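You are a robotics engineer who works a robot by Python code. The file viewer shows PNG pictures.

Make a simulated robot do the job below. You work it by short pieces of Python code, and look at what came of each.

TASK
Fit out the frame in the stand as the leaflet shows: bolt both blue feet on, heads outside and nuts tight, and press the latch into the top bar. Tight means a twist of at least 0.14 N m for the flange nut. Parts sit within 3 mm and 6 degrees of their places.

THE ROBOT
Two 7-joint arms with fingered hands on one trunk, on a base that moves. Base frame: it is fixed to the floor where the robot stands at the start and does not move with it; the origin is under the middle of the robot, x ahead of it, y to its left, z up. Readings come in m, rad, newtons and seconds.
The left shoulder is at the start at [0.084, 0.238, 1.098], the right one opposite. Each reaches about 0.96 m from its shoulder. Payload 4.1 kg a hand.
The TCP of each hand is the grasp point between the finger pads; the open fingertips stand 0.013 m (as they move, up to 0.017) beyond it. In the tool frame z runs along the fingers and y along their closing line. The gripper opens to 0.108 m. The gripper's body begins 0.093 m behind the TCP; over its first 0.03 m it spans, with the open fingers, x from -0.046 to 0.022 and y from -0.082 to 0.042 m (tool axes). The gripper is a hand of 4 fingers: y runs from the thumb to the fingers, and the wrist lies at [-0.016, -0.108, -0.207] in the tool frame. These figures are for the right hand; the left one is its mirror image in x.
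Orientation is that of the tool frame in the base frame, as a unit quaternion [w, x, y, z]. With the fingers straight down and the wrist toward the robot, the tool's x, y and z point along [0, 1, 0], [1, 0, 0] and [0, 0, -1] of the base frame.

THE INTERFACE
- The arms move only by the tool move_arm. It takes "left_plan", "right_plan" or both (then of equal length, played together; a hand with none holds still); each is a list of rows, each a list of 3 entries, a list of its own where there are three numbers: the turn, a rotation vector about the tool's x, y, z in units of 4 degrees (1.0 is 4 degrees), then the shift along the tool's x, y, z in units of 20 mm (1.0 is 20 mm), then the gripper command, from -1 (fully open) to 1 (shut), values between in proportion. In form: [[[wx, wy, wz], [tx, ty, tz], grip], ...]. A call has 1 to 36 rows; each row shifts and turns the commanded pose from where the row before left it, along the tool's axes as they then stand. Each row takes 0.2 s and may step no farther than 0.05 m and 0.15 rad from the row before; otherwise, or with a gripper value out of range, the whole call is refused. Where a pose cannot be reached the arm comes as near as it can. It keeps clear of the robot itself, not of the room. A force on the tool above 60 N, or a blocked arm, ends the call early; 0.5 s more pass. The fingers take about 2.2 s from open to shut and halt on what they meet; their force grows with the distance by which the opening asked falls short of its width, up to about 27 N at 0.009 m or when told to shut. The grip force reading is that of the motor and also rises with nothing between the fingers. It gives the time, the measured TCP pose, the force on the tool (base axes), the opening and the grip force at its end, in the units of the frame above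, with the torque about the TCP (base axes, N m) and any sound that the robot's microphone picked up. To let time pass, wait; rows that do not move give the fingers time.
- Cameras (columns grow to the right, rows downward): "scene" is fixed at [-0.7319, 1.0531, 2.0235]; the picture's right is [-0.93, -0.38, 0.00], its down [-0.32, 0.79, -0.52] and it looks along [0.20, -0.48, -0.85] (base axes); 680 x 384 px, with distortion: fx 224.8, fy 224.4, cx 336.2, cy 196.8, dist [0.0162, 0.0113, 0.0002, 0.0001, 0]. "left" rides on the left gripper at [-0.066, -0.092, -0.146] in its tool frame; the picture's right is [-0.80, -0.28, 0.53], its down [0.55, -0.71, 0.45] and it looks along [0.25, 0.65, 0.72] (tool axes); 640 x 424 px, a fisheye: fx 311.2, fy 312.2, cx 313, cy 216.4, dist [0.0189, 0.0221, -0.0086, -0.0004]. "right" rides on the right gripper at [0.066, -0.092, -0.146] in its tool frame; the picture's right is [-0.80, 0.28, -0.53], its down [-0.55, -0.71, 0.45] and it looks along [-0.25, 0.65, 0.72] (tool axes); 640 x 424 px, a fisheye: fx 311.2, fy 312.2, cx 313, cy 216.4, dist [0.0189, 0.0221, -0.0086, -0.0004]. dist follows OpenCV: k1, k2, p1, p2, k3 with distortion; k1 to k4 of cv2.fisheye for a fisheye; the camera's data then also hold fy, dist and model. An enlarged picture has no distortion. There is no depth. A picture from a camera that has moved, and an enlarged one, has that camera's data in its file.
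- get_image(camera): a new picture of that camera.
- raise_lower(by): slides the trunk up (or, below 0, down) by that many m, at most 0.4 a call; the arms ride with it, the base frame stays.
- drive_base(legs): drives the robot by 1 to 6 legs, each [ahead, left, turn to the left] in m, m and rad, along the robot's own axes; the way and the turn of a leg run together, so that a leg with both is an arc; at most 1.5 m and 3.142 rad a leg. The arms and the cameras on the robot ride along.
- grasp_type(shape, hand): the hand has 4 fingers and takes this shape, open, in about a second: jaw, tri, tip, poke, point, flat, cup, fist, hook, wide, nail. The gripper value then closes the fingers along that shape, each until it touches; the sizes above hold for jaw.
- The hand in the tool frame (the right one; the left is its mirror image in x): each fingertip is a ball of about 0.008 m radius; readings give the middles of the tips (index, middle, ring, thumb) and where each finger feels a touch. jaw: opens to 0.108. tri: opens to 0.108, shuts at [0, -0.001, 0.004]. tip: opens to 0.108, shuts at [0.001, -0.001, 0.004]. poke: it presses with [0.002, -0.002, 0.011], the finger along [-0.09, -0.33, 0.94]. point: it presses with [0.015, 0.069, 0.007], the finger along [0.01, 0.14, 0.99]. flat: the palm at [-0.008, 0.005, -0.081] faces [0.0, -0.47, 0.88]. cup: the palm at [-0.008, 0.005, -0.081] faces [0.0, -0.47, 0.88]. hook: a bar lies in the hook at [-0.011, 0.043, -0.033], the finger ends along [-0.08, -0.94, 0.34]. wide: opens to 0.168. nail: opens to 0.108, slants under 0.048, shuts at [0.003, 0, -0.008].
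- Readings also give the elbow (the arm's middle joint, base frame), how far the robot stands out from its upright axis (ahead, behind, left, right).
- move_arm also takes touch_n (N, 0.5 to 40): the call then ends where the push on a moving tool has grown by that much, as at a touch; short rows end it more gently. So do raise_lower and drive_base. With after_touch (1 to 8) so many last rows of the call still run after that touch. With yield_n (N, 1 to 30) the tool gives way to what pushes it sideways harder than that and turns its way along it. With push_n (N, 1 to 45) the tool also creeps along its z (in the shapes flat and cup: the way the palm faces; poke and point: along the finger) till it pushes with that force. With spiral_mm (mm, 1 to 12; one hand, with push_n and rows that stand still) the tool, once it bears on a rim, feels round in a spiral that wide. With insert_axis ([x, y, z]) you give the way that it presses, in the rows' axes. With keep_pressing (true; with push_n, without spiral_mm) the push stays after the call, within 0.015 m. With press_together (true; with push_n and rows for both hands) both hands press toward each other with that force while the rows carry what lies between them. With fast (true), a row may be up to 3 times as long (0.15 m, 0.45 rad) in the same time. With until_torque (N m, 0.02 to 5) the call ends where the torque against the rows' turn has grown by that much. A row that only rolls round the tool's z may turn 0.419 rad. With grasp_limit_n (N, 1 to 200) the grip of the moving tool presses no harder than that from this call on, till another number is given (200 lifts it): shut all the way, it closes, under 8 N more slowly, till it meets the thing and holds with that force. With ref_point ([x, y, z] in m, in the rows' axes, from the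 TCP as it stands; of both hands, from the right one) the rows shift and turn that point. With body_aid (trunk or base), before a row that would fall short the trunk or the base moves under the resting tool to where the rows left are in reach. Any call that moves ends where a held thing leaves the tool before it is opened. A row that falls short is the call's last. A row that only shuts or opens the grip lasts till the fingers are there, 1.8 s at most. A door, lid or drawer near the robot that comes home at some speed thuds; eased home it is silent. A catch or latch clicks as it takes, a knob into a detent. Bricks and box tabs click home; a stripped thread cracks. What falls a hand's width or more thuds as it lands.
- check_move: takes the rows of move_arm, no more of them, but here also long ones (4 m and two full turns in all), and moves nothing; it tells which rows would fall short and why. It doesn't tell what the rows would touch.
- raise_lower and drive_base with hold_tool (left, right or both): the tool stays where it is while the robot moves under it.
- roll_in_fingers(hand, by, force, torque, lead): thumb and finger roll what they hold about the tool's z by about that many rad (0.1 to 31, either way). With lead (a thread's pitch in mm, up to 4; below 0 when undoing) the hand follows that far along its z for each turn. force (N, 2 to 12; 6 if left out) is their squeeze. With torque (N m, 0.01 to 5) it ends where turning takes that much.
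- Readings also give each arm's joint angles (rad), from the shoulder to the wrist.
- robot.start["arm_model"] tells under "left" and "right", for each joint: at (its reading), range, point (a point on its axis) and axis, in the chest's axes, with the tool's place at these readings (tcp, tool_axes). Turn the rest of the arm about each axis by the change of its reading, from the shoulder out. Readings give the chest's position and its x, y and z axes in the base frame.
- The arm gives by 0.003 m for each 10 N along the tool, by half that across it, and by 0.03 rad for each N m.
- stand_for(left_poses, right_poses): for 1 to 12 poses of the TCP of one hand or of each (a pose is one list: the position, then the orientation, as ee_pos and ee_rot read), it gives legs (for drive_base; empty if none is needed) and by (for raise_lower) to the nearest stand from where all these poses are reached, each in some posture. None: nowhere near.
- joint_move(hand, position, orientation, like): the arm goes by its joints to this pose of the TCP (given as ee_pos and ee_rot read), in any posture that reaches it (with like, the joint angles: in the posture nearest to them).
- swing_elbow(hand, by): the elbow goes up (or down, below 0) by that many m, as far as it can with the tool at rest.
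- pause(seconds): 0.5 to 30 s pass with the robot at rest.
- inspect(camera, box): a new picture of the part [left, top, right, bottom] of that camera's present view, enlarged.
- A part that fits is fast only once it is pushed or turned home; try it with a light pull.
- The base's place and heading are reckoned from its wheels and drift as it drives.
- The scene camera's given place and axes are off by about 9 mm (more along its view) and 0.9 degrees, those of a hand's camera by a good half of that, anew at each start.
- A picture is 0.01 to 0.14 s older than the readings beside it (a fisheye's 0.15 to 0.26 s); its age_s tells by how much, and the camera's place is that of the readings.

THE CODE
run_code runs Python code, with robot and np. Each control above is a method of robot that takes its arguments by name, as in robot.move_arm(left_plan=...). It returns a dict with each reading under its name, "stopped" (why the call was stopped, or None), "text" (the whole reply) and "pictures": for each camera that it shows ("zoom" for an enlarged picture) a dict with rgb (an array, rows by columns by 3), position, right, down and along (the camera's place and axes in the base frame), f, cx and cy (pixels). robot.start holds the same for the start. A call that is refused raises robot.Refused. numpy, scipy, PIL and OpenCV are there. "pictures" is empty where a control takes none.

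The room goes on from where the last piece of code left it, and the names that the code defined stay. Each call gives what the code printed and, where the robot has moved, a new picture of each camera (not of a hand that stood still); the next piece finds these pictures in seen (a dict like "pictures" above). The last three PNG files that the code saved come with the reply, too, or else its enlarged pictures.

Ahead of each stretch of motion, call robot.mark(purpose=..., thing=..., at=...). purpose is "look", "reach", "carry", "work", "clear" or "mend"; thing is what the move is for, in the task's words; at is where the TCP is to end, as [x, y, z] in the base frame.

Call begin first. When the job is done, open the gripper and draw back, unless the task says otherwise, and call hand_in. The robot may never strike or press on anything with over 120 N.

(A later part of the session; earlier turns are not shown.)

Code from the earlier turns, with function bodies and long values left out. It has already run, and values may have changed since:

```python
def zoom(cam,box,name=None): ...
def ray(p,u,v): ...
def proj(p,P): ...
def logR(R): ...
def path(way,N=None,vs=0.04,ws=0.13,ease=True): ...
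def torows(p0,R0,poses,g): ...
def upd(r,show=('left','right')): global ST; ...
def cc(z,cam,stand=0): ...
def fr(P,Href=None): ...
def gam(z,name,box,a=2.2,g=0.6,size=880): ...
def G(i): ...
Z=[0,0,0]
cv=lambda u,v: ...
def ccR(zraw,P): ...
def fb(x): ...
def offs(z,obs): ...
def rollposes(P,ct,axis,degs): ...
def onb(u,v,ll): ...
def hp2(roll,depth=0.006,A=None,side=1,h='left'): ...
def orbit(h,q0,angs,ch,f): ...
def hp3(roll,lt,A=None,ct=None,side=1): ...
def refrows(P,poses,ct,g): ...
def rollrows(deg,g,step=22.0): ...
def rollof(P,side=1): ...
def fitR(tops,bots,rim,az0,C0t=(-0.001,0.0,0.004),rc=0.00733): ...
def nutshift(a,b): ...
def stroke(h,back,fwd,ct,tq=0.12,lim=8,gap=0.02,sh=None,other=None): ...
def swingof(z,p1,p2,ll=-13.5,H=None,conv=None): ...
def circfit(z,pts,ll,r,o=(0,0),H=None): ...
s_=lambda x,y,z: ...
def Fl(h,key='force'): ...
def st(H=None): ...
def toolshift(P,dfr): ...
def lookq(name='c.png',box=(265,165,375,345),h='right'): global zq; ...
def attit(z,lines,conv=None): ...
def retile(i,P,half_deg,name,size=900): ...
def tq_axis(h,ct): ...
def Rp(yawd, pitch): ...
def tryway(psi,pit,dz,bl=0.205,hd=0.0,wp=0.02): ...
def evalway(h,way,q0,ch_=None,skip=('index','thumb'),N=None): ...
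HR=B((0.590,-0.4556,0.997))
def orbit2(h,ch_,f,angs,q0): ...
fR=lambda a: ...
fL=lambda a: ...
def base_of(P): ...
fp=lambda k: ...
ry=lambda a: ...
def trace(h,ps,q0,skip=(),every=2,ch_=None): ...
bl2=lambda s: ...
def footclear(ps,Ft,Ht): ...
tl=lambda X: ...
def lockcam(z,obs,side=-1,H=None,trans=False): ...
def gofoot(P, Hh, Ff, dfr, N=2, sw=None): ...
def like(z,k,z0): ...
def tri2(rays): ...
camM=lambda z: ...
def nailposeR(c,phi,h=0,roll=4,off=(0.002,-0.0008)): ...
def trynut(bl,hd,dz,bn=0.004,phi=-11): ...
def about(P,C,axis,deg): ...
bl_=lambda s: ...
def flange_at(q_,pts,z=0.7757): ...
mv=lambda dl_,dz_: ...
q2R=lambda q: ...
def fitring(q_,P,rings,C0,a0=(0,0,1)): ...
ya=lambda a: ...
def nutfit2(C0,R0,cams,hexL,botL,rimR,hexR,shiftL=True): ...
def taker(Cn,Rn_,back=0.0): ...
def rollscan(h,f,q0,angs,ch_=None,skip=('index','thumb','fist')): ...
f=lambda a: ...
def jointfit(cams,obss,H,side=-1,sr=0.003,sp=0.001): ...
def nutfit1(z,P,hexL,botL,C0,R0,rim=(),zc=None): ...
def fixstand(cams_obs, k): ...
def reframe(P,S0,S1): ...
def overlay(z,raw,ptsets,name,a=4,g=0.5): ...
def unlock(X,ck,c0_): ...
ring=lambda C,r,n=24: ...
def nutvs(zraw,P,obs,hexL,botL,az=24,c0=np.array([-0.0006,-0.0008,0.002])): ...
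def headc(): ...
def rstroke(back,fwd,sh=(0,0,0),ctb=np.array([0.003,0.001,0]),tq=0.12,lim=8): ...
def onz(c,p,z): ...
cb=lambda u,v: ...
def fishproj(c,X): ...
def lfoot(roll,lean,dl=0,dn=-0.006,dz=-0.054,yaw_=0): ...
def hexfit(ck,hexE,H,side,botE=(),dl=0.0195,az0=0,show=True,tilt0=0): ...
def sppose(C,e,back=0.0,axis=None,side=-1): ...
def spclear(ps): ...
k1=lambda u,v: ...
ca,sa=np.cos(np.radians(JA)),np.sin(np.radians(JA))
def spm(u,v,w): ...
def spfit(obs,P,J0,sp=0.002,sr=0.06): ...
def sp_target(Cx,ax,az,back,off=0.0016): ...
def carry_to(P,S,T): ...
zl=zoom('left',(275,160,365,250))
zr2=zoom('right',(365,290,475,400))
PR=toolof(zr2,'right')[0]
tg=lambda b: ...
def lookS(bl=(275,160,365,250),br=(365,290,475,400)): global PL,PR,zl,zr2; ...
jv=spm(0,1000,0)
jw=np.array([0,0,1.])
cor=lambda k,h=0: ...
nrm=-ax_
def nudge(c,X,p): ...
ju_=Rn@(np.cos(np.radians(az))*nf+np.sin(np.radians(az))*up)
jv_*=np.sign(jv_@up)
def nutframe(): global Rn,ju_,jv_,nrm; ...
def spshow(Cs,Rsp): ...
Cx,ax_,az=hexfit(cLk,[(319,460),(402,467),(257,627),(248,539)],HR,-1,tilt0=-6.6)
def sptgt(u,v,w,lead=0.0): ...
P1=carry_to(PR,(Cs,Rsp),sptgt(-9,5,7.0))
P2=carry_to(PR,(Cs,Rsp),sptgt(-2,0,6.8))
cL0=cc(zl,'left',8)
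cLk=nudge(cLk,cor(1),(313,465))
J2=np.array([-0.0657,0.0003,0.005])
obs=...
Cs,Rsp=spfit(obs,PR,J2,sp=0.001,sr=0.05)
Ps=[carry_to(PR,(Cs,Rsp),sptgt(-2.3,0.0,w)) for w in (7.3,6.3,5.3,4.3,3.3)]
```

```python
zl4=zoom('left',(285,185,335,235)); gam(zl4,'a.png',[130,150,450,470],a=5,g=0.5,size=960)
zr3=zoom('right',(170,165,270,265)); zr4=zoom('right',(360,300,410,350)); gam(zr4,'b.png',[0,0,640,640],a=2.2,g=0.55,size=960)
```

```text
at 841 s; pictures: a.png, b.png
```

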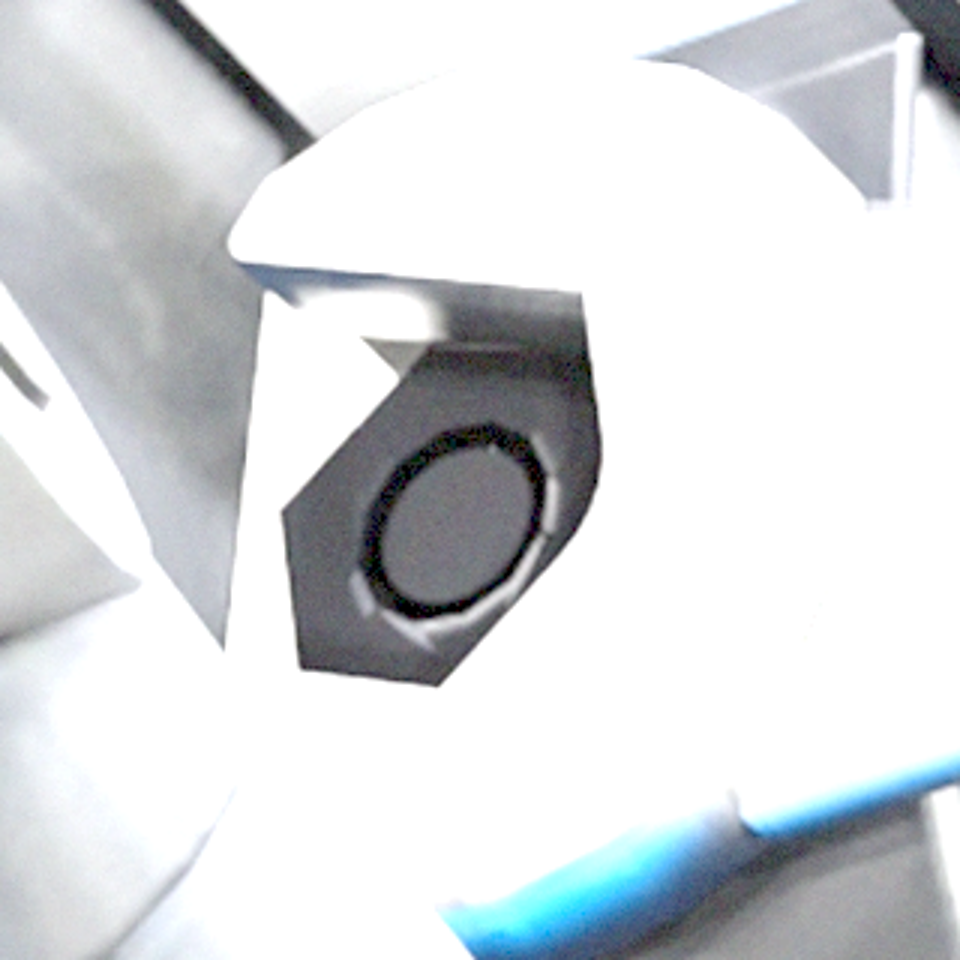

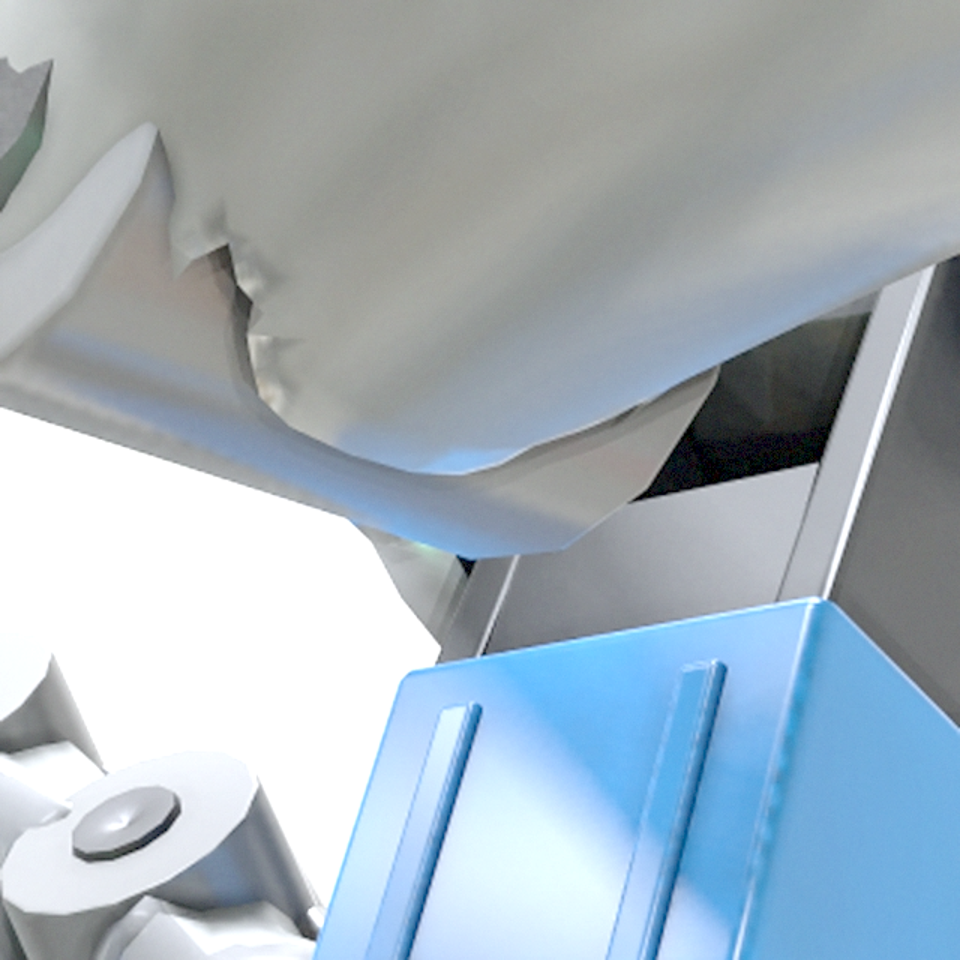

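```python
r=upd(robot.move_arm(right_plan=[[Z,s_(*(0.8*jv-0.5*jw)),1.0],[Z,s_(*(-1.2*jw)),1.0],[Z,s_(*(-1.3*jw)),1.0],[Z,Z,1.0],[Z,Z,1.0]]),show=()); st(HR); lookS(br=(180,170,420,410))
zl4=zoom('left',(285,185,335,235)); gam(zl4,'c.png',[130,150,450,470],a=5,g=0.5,size=960)
```

```text
t 845.5 stopped: None
  > left_touch: [[-0.0038, 0.0038, 0.0101], -, -, [-0.0041, -0.0088, 0.0092]]
  > right_touch: [[0.0097, 0.0066, 0.0035], [-0.0088, 0.0056, 0.0041], -, [-0.0002, -0.0071, 0.0039]]
  > right joints allow a turn about the tool's z of: [4.538, -4.887]
left [ -7.6  20.2 -52.4] gap 0.0047 gf 1.9 F [-0.52 15.3  -0.6 ] T [-0.04  0.01 -0.09] touch [[-0.0038, 0.0038, 0.0101], None, None, [-0.0041, -0.0088, 0.0092]]
right [-67.5  11.2 -13.5] gap 0.0081 gf 13.0 F [ 0.28  0.65 -0.8 ] T [-0.01  0.04  0.08] touch [[0.0097, 0.0066, 0.0035], [-0.0088, 0.0056, 0.0041], None, [-0.0002, -0.0071, 0.0039]]
at 847 s; pictures: scene, a.png, b.png, c.png
```

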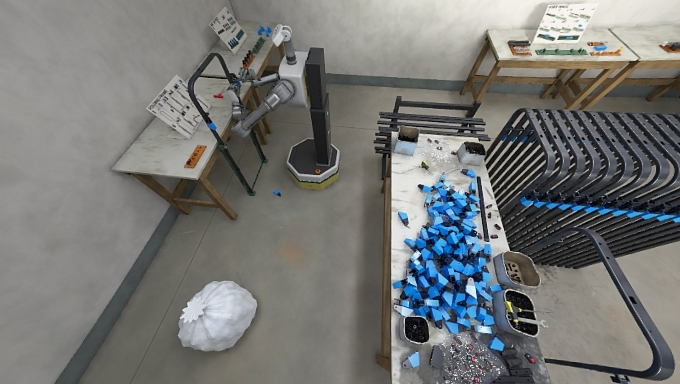

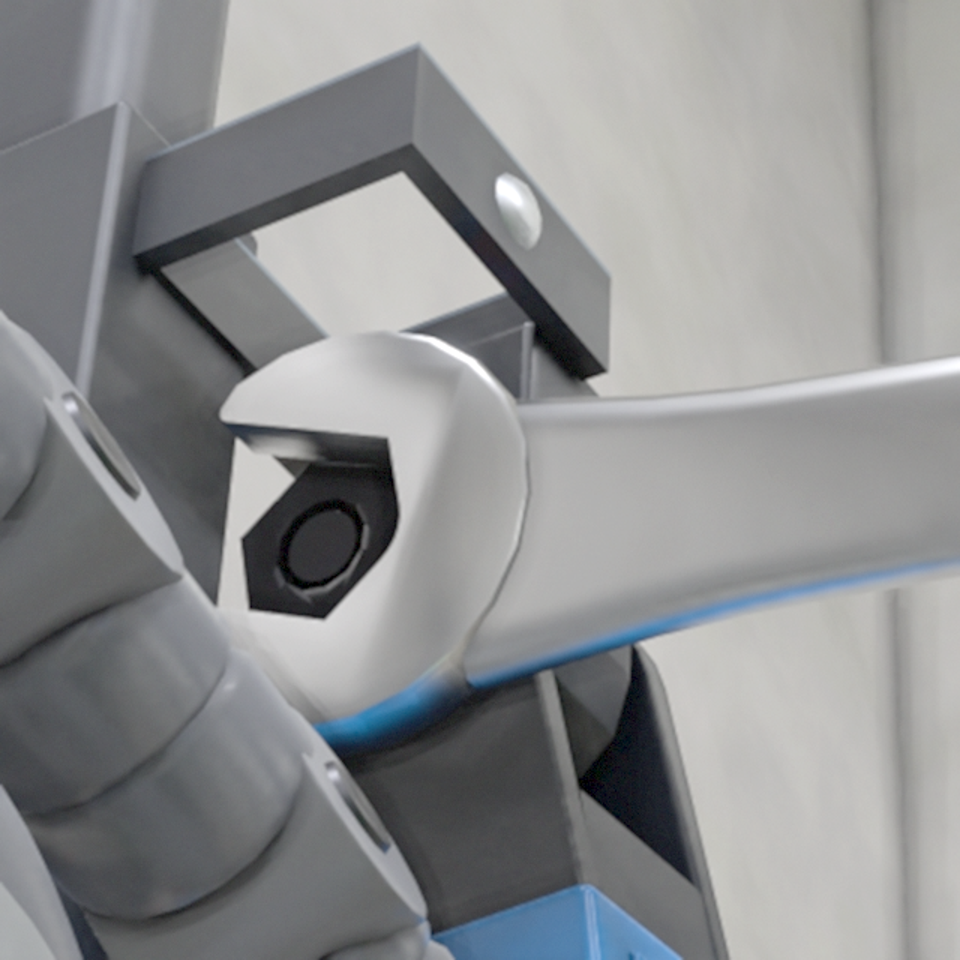

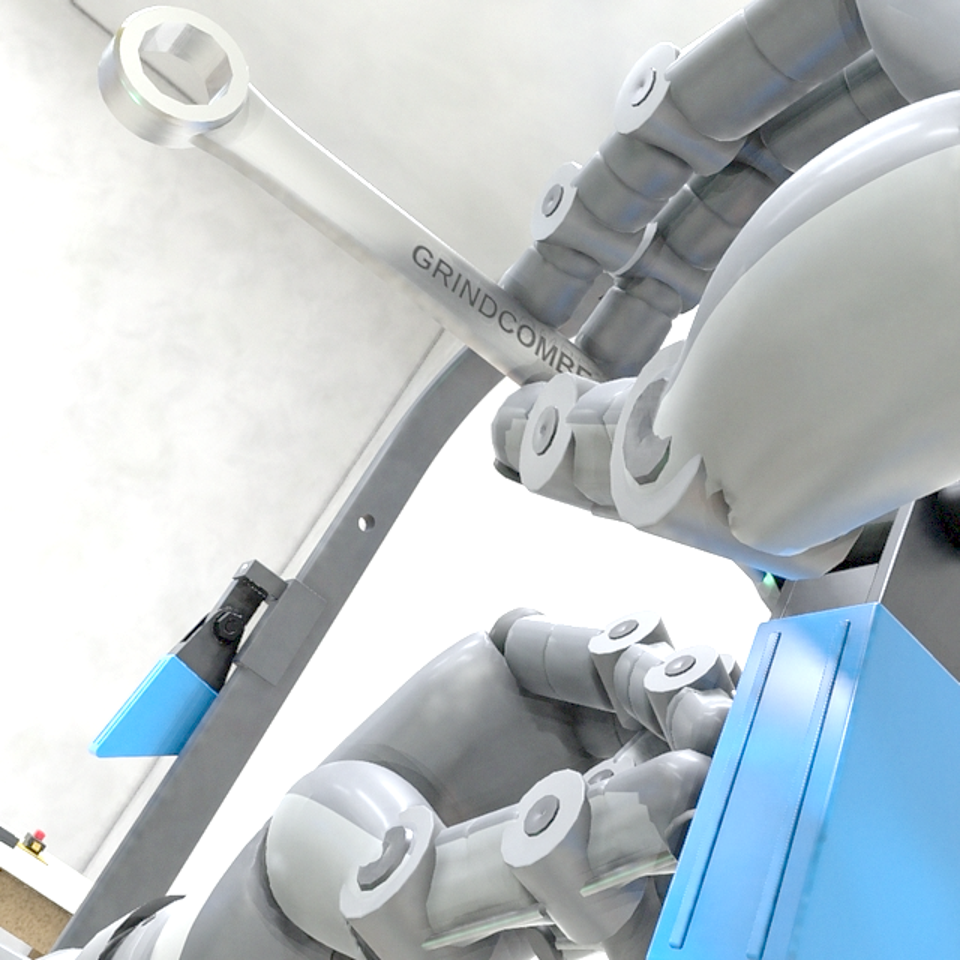

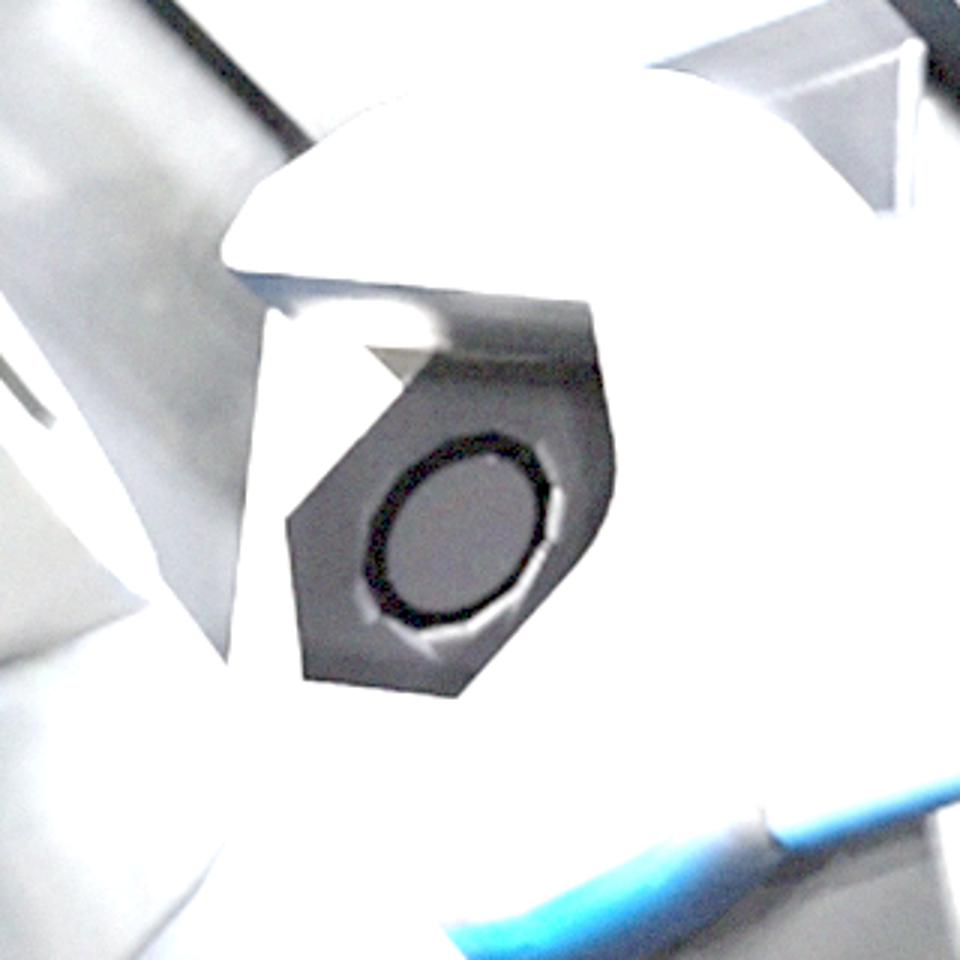

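```python
def lookN(name='c.png'):
    global zl4
    zl4=zoom('left',(285,185,335,235)); gam(zl4,name,[130,150,450,470],a=5,g=0.5,size=960)
r=upd(robot.move_arm(right_plan=[[[0,0,-0.1],Z,1.0]]*5+[[Z,Z,1.0]]),show=()); st(HR); lookN('a.png')
r=upd(robot.move_arm(right_plan=[[[0,0,-0.1],Z,1.0]]*4+[[Z,Z,1.0]]),show=()); st(HR); lookN('b.png')
```

```text
t 852.2 stopped: None
  > left_touch: [[-0.0047, 0.004, 0.01], -, -, [-0.0032, -0.0093, 0.0104]]
  > right_touch: [[0.0097, 0.0072, 0.0036], [-0.0086, 0.0058, 0.0046], -, [0.0002, -0.0079, 0.0026]]
  > right joints allow a turn about the tool's z of: [4.538, -4.887]
left [ -7.6  20.2 -52.4] gap 0.0047 gf 1.9 F [-0.91 16.13 -0.1 ] T [ 0.04 -0.05 -0.07] touch [[-0.0047, 0.004, 0.01], None, None, [-0.0032, -0.0093, 0.0104]]
right [-66.1  11.3 -14.6] gap 0.0091 gf 13.2 F [ 0.25  0.14 -1.7 ] T [-0.03  0.02 -0.01] touch [[0.0097, 0.0072, 0.0036], [-0.0086, 0.0058, 0.0046], None, [0.0002, -0.0079, 0.0026]]
t 854.2 stopped: None
  > left_touch: [[-0.0051, 0.004, 0.0099], -, -, [-0.0038, -0.0089, 0.01]]
  > right_touch: [[0.0099, 0.0064, 0.0039], [-0.0101, 0.0058, 0.0042], -, [-0.0007, -0.0075, 0.0029]]
  > right joints allow a turn about the tool's z of: [4.538, -4.887]
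left [ -7.7  20.3 -52.4] gap 0.0047 gf 1.5 F [-0.91 16.13 -0.5 ] T [ 0.    0.01 -0.06] touch [[-0.0051, 0.004, 0.0099], None, None, [-0.0038, -0.0089, 0.01]]
right [-66.2  11.4 -14.3] gap 0.0092 gf 13.0 F [-0.44 -0.09 -0.6 ] T [-0.02 -0.03  0.01] touch [[0.0099, 0.0064, 0.0039], [-0.0101, 0.0058, 0.0042], None, [-0.0007, -0.0075, 0.0029]]
at 854 s; pictures: scene, right, a.png, b.png
```

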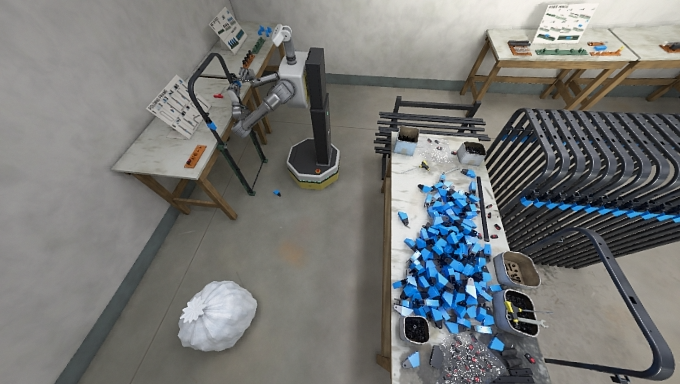

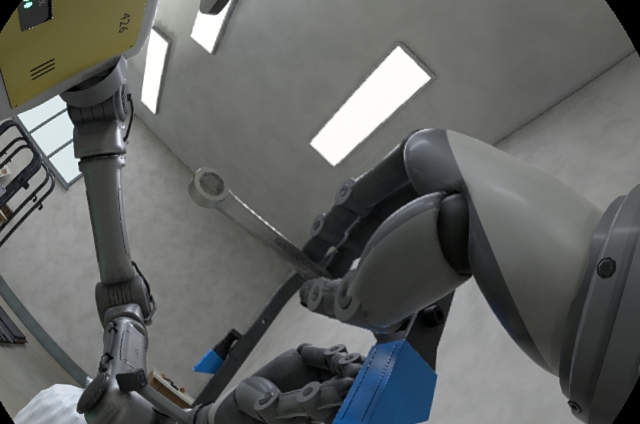

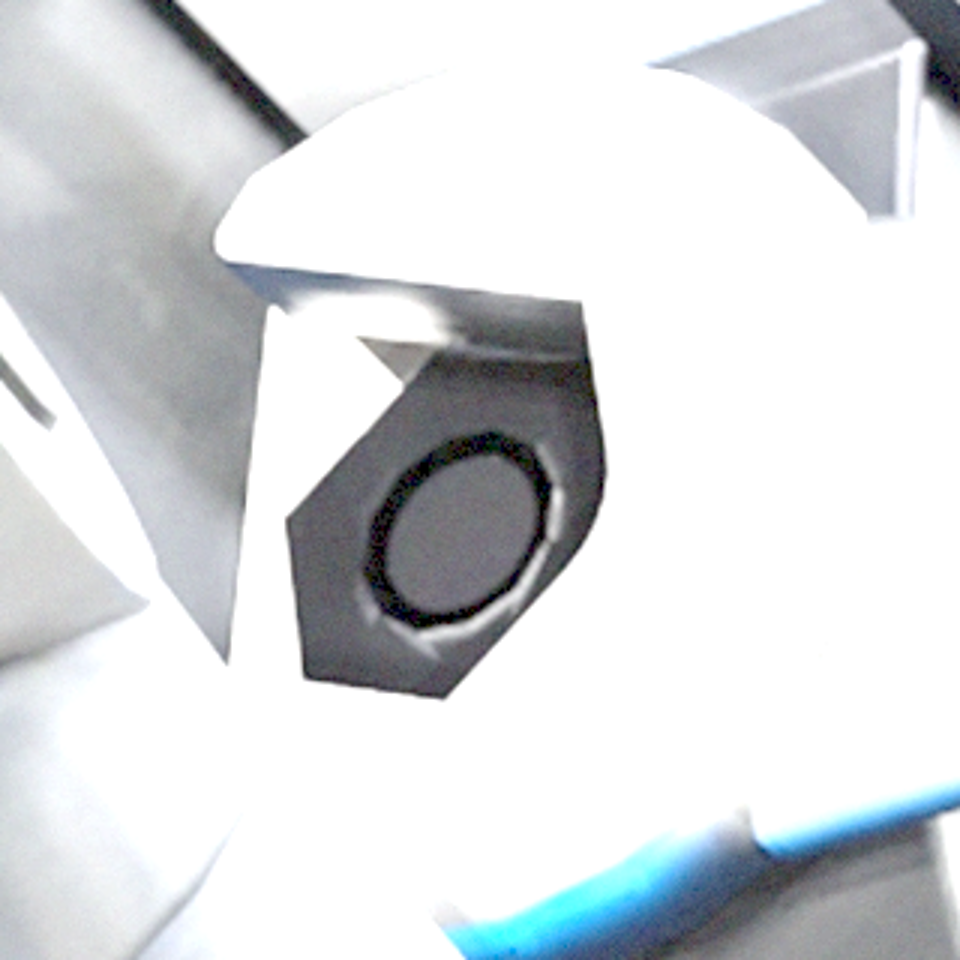

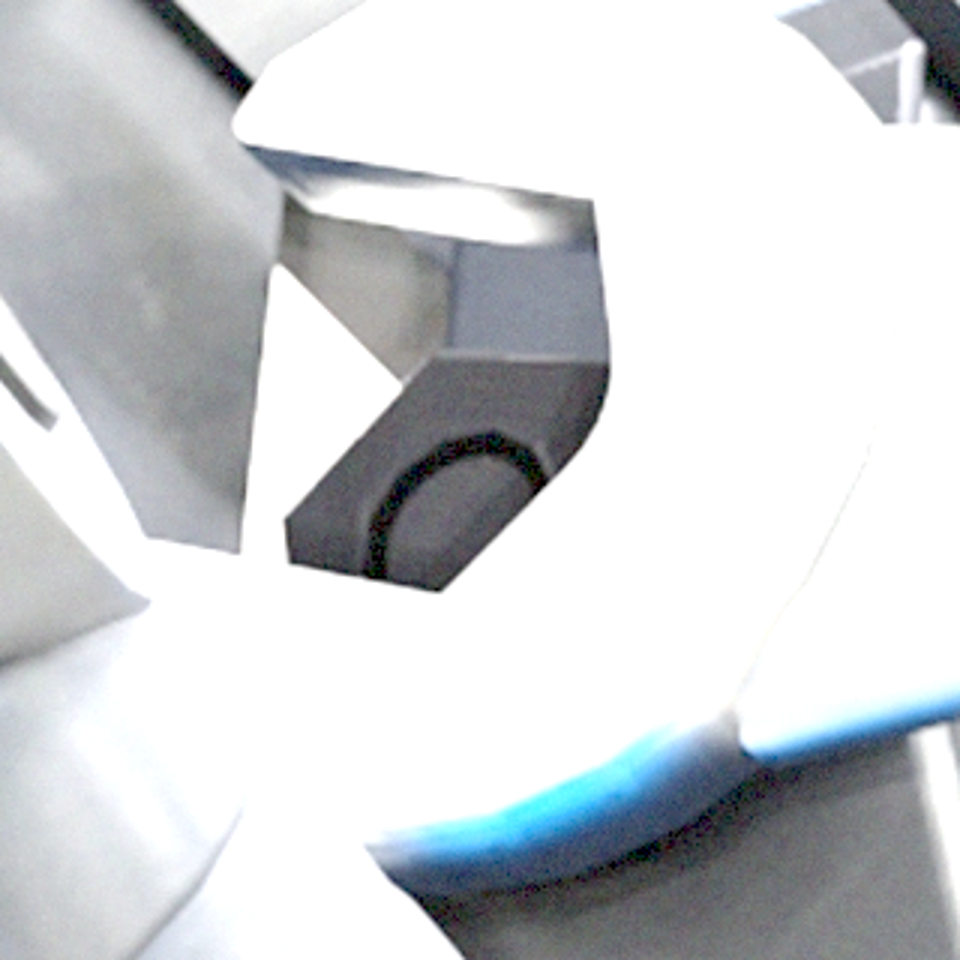

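```python
k2=lambda u,v:((130+u/3)*1.5,(150+v/3)*1.5)
lookS(br=(170,160,300,290))
c40=cc(zl4,'left',8); cL0=cc(zl,'left',8)
c4=like(c40,cLk,cL0); c4=nudge(c4,cor(1),k2(438,352)); print((proj(c4,[cor(0)])+0.5)*1.5-0.5,k2(286,521))
def onw(c,p,w):
    o,d=ray(c,*cv(*p)); X=o+d*((Cx+w*1e-3*nrm-o)@nrm)/(d@nrm); return (np.array([(X-Cx)@ju_,(X-Cx)@jv_])*1e3).round(2)
for nm,p in (('tipA',(245,146)),('th1',(594,200)),('lowerB',(147,538)),('th3',(441,592))): print(nm,onw(c4,k2(*p),5.0))
for nm,p in (('c1',(438,352)),('top',(605,364)),('c0',(286,521))): print(nm,onw(c4,k2(*p),0))
```

```text
[[336.0051 487.1655]] (338.0, 485.49999999999994)
tipA [10.12 10.88]
th1 [-4.75  9.72]
lowerB [ 7.97 -2.94]
th3 [-4.41 -3.7 ]
c1 [3.71 6.43]
top [-3.1   6.47]
c0 [7.33 0.12]
at 858 s; pictures: a.png, b.png
```

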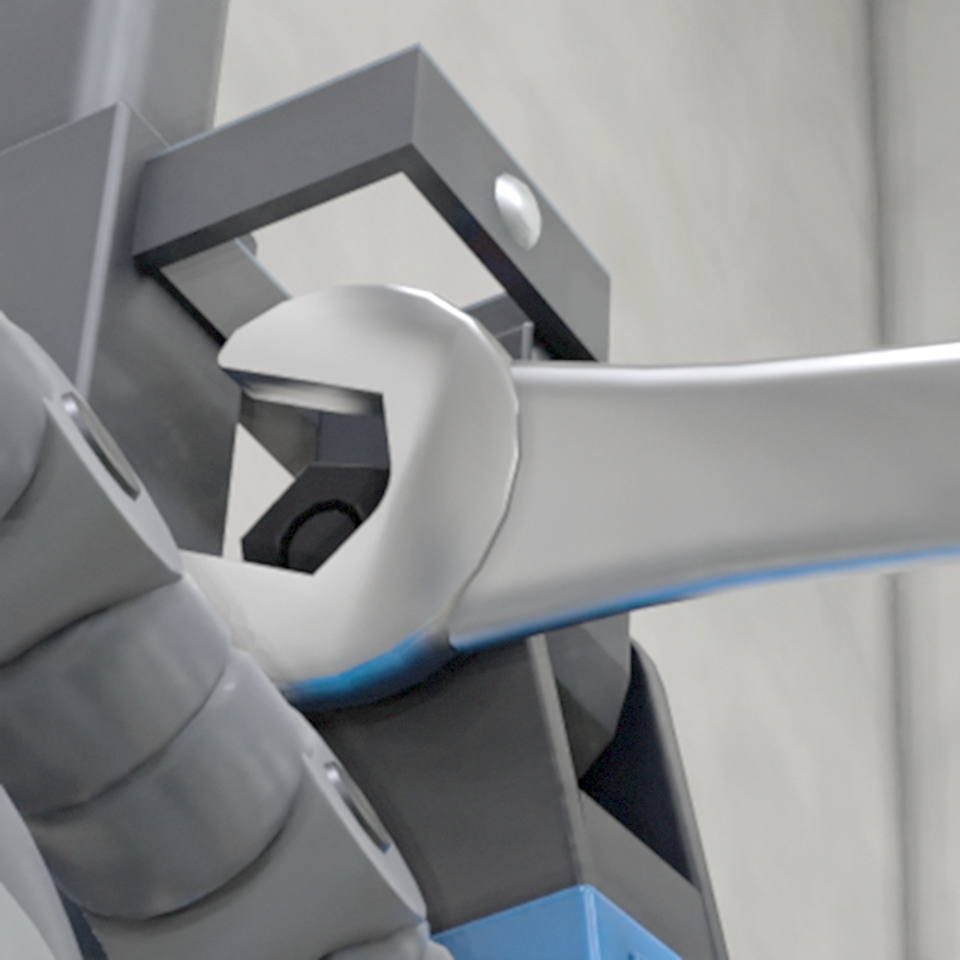

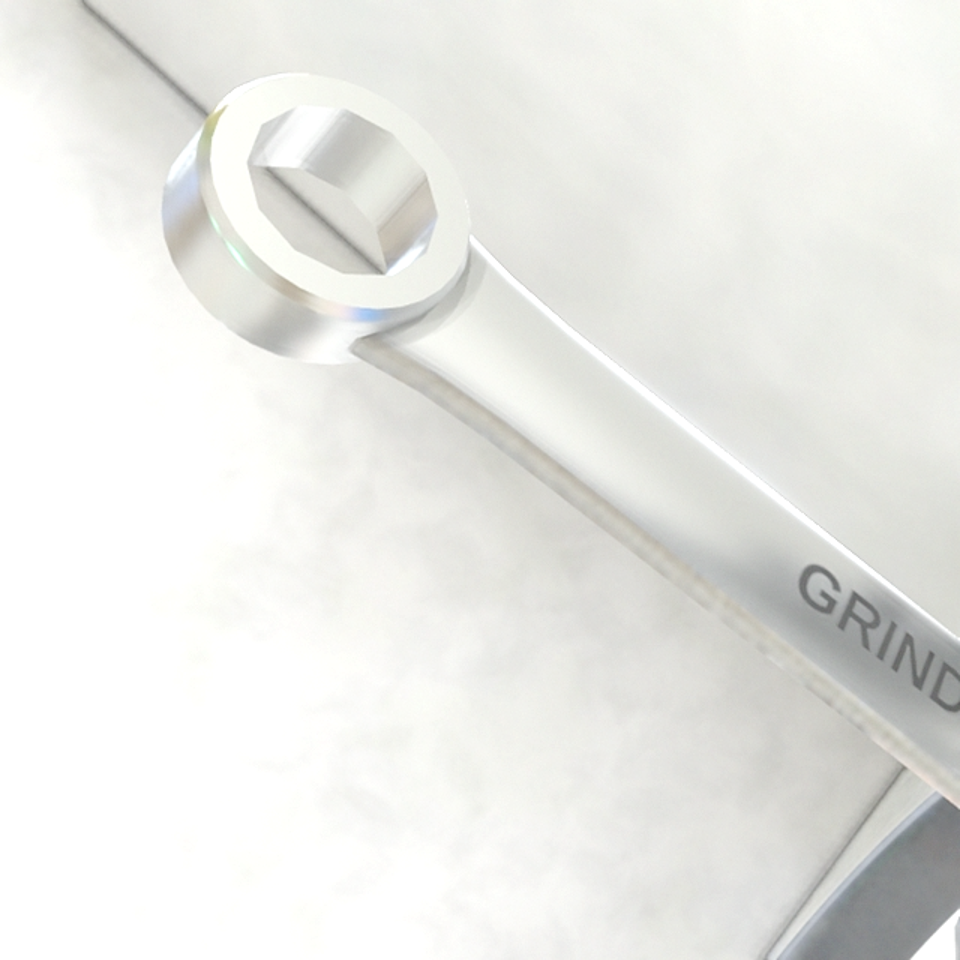

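```python
for t_,pts in (('847',[(235,270),(588,302),(305,678),(457,698)]),('852',[(228,263),(582,302),(305,678),(444,699)])):
    print(t_,[onw(c4,k2(*p),5.0).tolist() for p in pts],'far edge',onw(c4,k2(*((366,346) if t_=='847' else (358,337))),0),onw(c4,k2(*((560,362) if t_=='847' else (560,355))),0))
print('far edge now',onw(c4,k2(305,208),0),onw(c4,k2(590,252),0))
```

```text
847 [[8.56, 6.49], [-5.96, 6.27], [-0.4, -6.98], [-6.48, -7.04]] far edge [6.74 6.44] [-1.31  6.42]
852 [[8.96, 6.71], [-5.73, 6.25], [-0.4, -6.98], [-6.0, -7.12]] far edge [7.21 6.73] [-1.21  6.66]
far edge now [11.46 11.19] [-0.9  10.29]
at 858 s; pictures: none, as the robot has not moved
```

```python
cL0=cc(zl,'left',8); cLk=lockcam(cL0,{'b':(418,43),'bb':(411,143),'db':(133,253),'stfi':(120,101)}); cLk=nudge(cLk,cor(1),(310,462))
obs=[(c4,k2(245,146),spm(10.6,6.75,2.5)),(c4,k2(594,200),spm(-3.9,6.7,2.5)),(c4,k2(441,592),spm(-3.9,-6.7,2.5)),(ccR(zr2,PR),(342,190),np.array([0.149,0,-0.0045])),(ccR(zr2,PR),(816,588),np.array([0.1,0,-0.002]))]
Cs,Rsp=spfit(obs,PR,np.array([-0.066,0.0,0.010]),sp=0.002,sr=0.08); spshow(Cs,Rsp)
dw=5.0-((Cs+0.0025*Rsp[:,2]-Cx)@nrm)*1e3; print(dw)
```

```text
res [0.09 0.31 0.41 0.34] rot [-0.   -0.1  -0.06] shift [-1.1  0.6  0.9]
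res [0.28 0.54 0.06 0.24 0.23] seat in tool [-65.1  -2.   11.3] rot [0.1 6.5 2.3] | seat [-2.8 24.3 -2.2] jaw angle 25.3 normal [-0.104  0.987 -0.124]
   tipA near u,v,w [7.1 9.6 8. ]
   tipB near u,v,w [ 7.7 -4.1  8.7]
   seat near u,v,w [-2.7  2.3  7.3]
   lead angle -2.7 pitch 5.7 roll -2.8
-2.29804058014203
at 858 s; pictures: none, as the robot has not moved
```

```python
Pa=carry_to(PR,(Cs,Rsp),sptgt(-16.5,4.5,7.3,lead=8)); Pb=carry_to(PR,(Cs,Rsp),sptgt(-17,5.4,1.8,lead=14))
robot.mark(purpose='mend',thing='spanner',at=base_of(Pb[0]))
r=upd(robot.move_arm(right_plan=torows(PR[0],PR[1],path([PR,Pa],N=4)+path([Pa,Pb],N=3)+[Pb],1.0),grasp_limit_n=18),show=()); st(HR); lookS(br=(355,285,445,375))
zr5=zoom('right',(170,160,300,290)); gam(zr5,'c.png',[0,0,640,640],a=1.5,g=0.7,size=960)
```

```text
t 860.7 stopped: None
  > left_touch: [[-0.004, 0.0043, 0.0088], -, -, [-0.0048, -0.0088, 0.0104]]
  > right_touch: [[0.0099, 0.0061, 0.0038], [-0.0086, 0.0062, 0.0047], -, [-0.0001, -0.0077, 0.0023]]
  > right joints allow a turn about the tool's z of: [1.396, -6.283]
left [ -7.7  20.3 -52.4] gap 0.0047 gf 1.5 F [-0.1  15.29 -0.2 ] T [-0.03 -0.02 -0.11] touch [[-0.004, 0.0043, 0.0088], None, None, [-0.0048, -0.0088, 0.0104]]
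right [-83.1  15.6   2.7] gap 0.0081 gf 17.7 F [-0.22 -0.04 -0.9 ] T [-0.    0.03  0.  ] touch [[0.0099, 0.0061, 0.0038], [-0.0086, 0.0062, 0.0047], None, [-0.0001, -0.0077, 0.0023]]
at 862 s; pictures: scene, right, a.png, b.png, c.png
```

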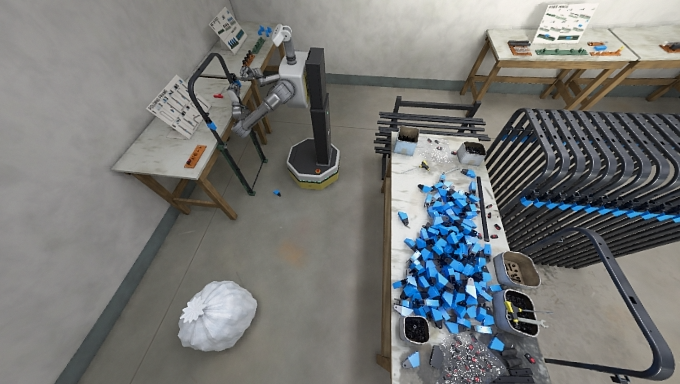

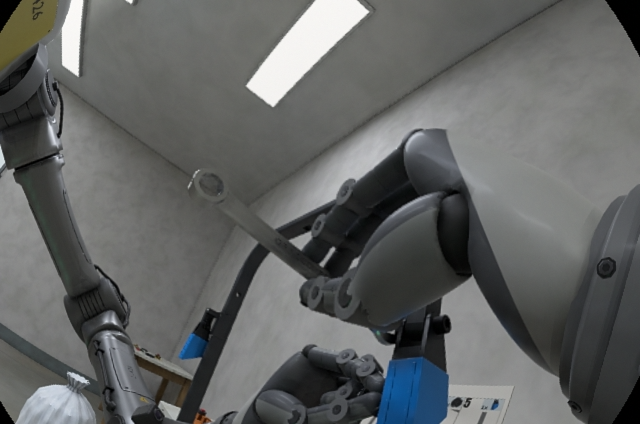

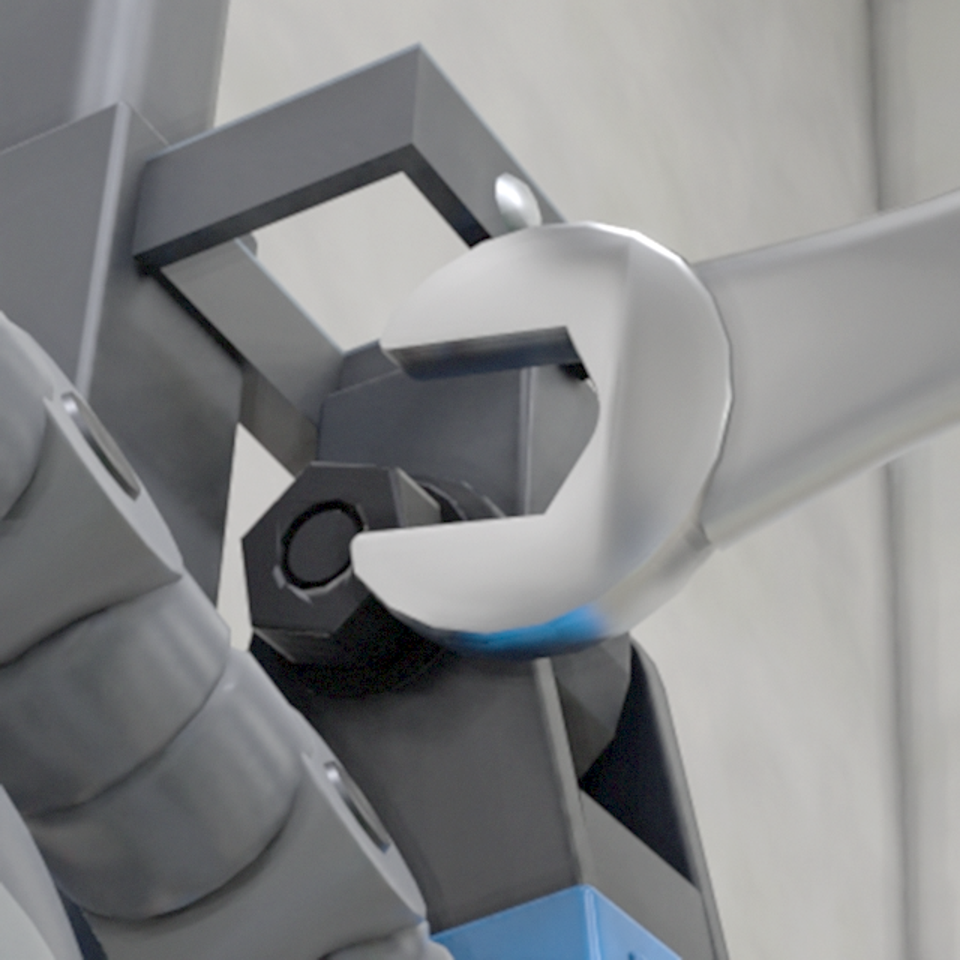

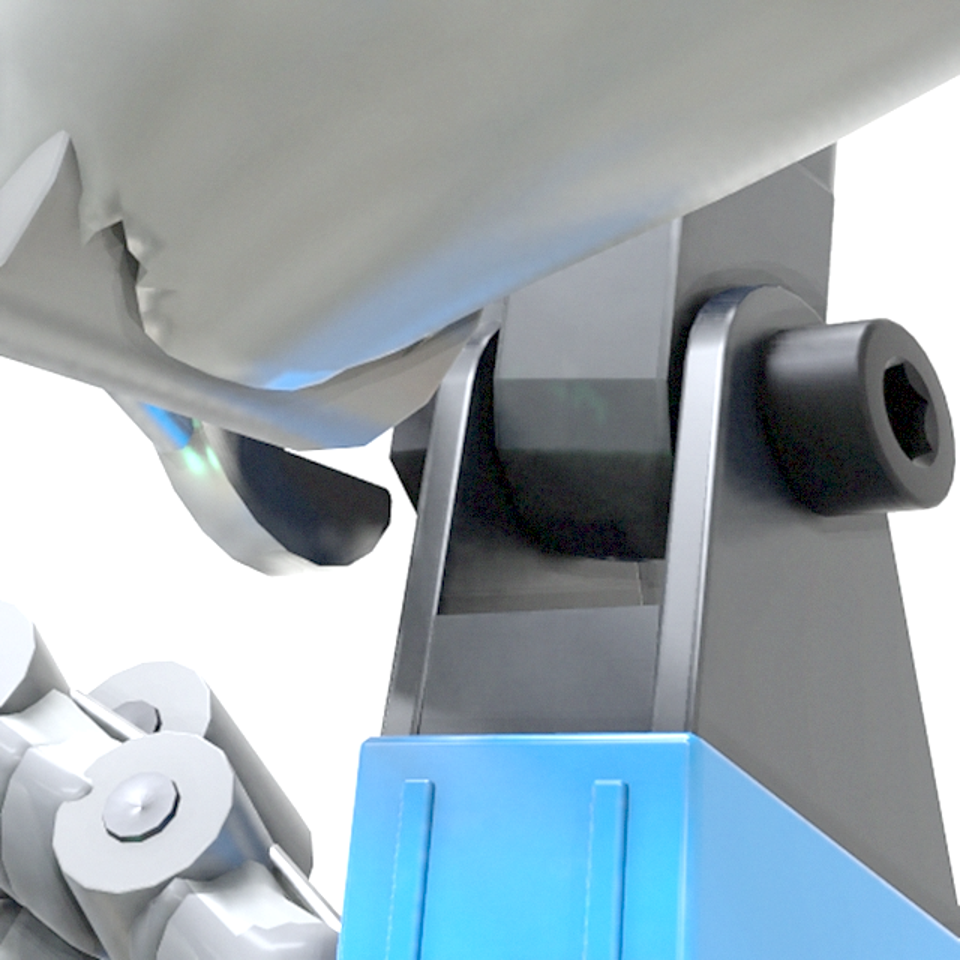

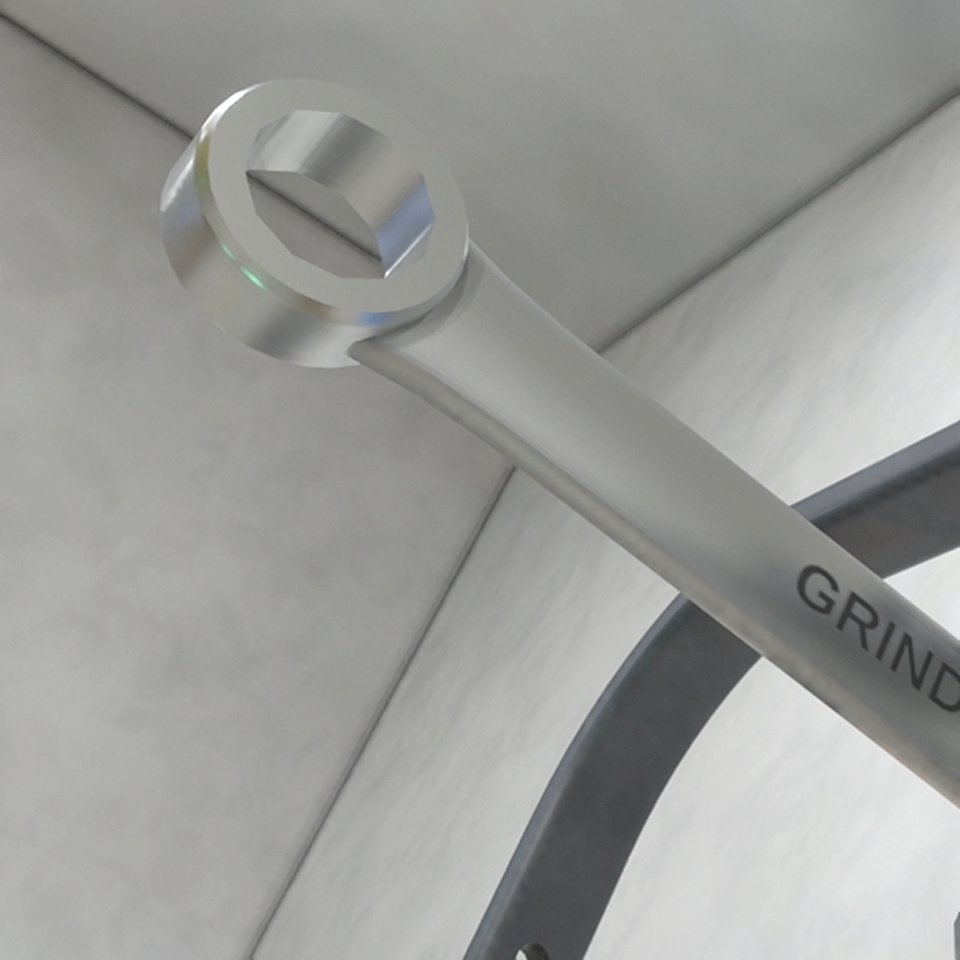

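```python
cL0=cc(zl,'left',8); cLk=lockcam(cL0,{'b':(419,43),'bb':(412,143),'db':(133,253),'stfi':(120,101)}); cLk=nudge(cLk,cor(1),(311,461))
print((proj(cLk,[cor(0),cor(2),cor(5)])+0.5)*1.5-0.5)
cR2=ccR(zr2,PR); cRk=nudge(cR2,cor(3),(389,455)); Rm_=np.stack([cRk[a] for a in ('right','down','along')],1)
c5=like(ccR(zr5,PR),cRk,cR2)
obs=[(cLk,(383,351),spm(10.6,6.75,2.5)),(cLk,(566,326),spm(-3.9,6.7,2.5)),(cLk,(546,514),spm(-3.9,-6.7,2.5)),(cLk,(358,534),spm(10.6,-6.75,2.5)),(cLk,(414,380),spm(10.6,6.75,-2.5)),(cRk,(388,490),spm(10.6,-6.75,-2.5)),(c5,(341,194),np.array([0.149,0,-0.0045]))]
Cs,Rsp=spfit(obs,PR,np.array([-0.0651,-0.002,0.0113]),sp=0.004,sr=0.1); spshow(Cs,Rsp)
X,e=tri2([ray(cLk,*cv(358+33,534+31)),ray(cRk,*cv(388,490))]); print((np.array([(X-Cx)@a for a in (ju_,jv_,nrm)])*1e3).round(1),e)
```

```text
res [0.09 0.3  0.38 0.37] rot [-0.   -0.11 -0.06] shift [-0.9  0.5  1. ]
[[239.7246 539.6509]
 [394.0748 467.6249]
 [248.5188 628.0258]]
res [0.33 0.27 0.2  0.35 0.32 1.41 0.13] seat in tool [-63.5  -0.2  16.3] rot [3.9 8.4 1.1] | seat [-17.7  22.7  -2.5] jaw angle 10.3 normal [-0.03   0.982 -0.189]
   tipA near u,v,w [-5.  12.   6.6]
   tipB near u,v,w [-8.  -1.4  5.8]
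   seat near u,v,w [-16.5   7.6   5.7]
   lead angle 12.8 pitch 2.8 roll 3.2
[-7.3 -1.9  1.1] [np.float64(0.71), np.float64(0.71)]
at 862 s; pictures: none, as the robot has not moved
```

```python
Pb=carry_to(PR,(Cs,Rsp),sptgt(-16.3,5.2,1.0,lead=14))
print(np.degrees(logR(PR[1].T@Pb[1])).round(1),fr(Pb[0],HR))
r=upd(robot.move_arm(right_plan=torows(PR[0],PR[1],path([PR,Pb],N=4)+[Pb],1.0)),show=()); st(HR); lookS(br=(355,285,445,375))
```

```text
[-3.6 -1.9  1.7] [-81.6  11.6   2.3]
t 867.0 stopped: None
  > left_touch: [[-0.0041, 0.0053, 0.0096], -, -, [-0.0047, -0.0089, 0.0098]]
  > right_touch: [[0.0101, 0.0054, 0.0042], [-0.0081, 0.0052, 0.0046], -, [0.0007, -0.0066, 0.003]]
  > right joints allow a turn about the tool's z of: [1.396, -6.283]
left [ -7.7  20.3 -52.4] gap 0.0047 gf 1.7 F [-0.97 15.53 -0.7 ] T [-0.02  0.01 -0.07] touch [[-0.0041, 0.0053, 0.0096], None, None, [-0.0047, -0.0089, 0.0098]]
right [-82.9  12.5   0.8] gap 0.0087 gf 18.0 F [ 0.12  0.07 -0.9 ] T [-0.    0.03  0.  ] touch [[0.0101, 0.0054, 0.0042], [-0.0081, 0.0052, 0.0046], None, [0.0007, -0.0066, 0.003]]
at 868 s; pictures: scene, right, a.png, b.png
```

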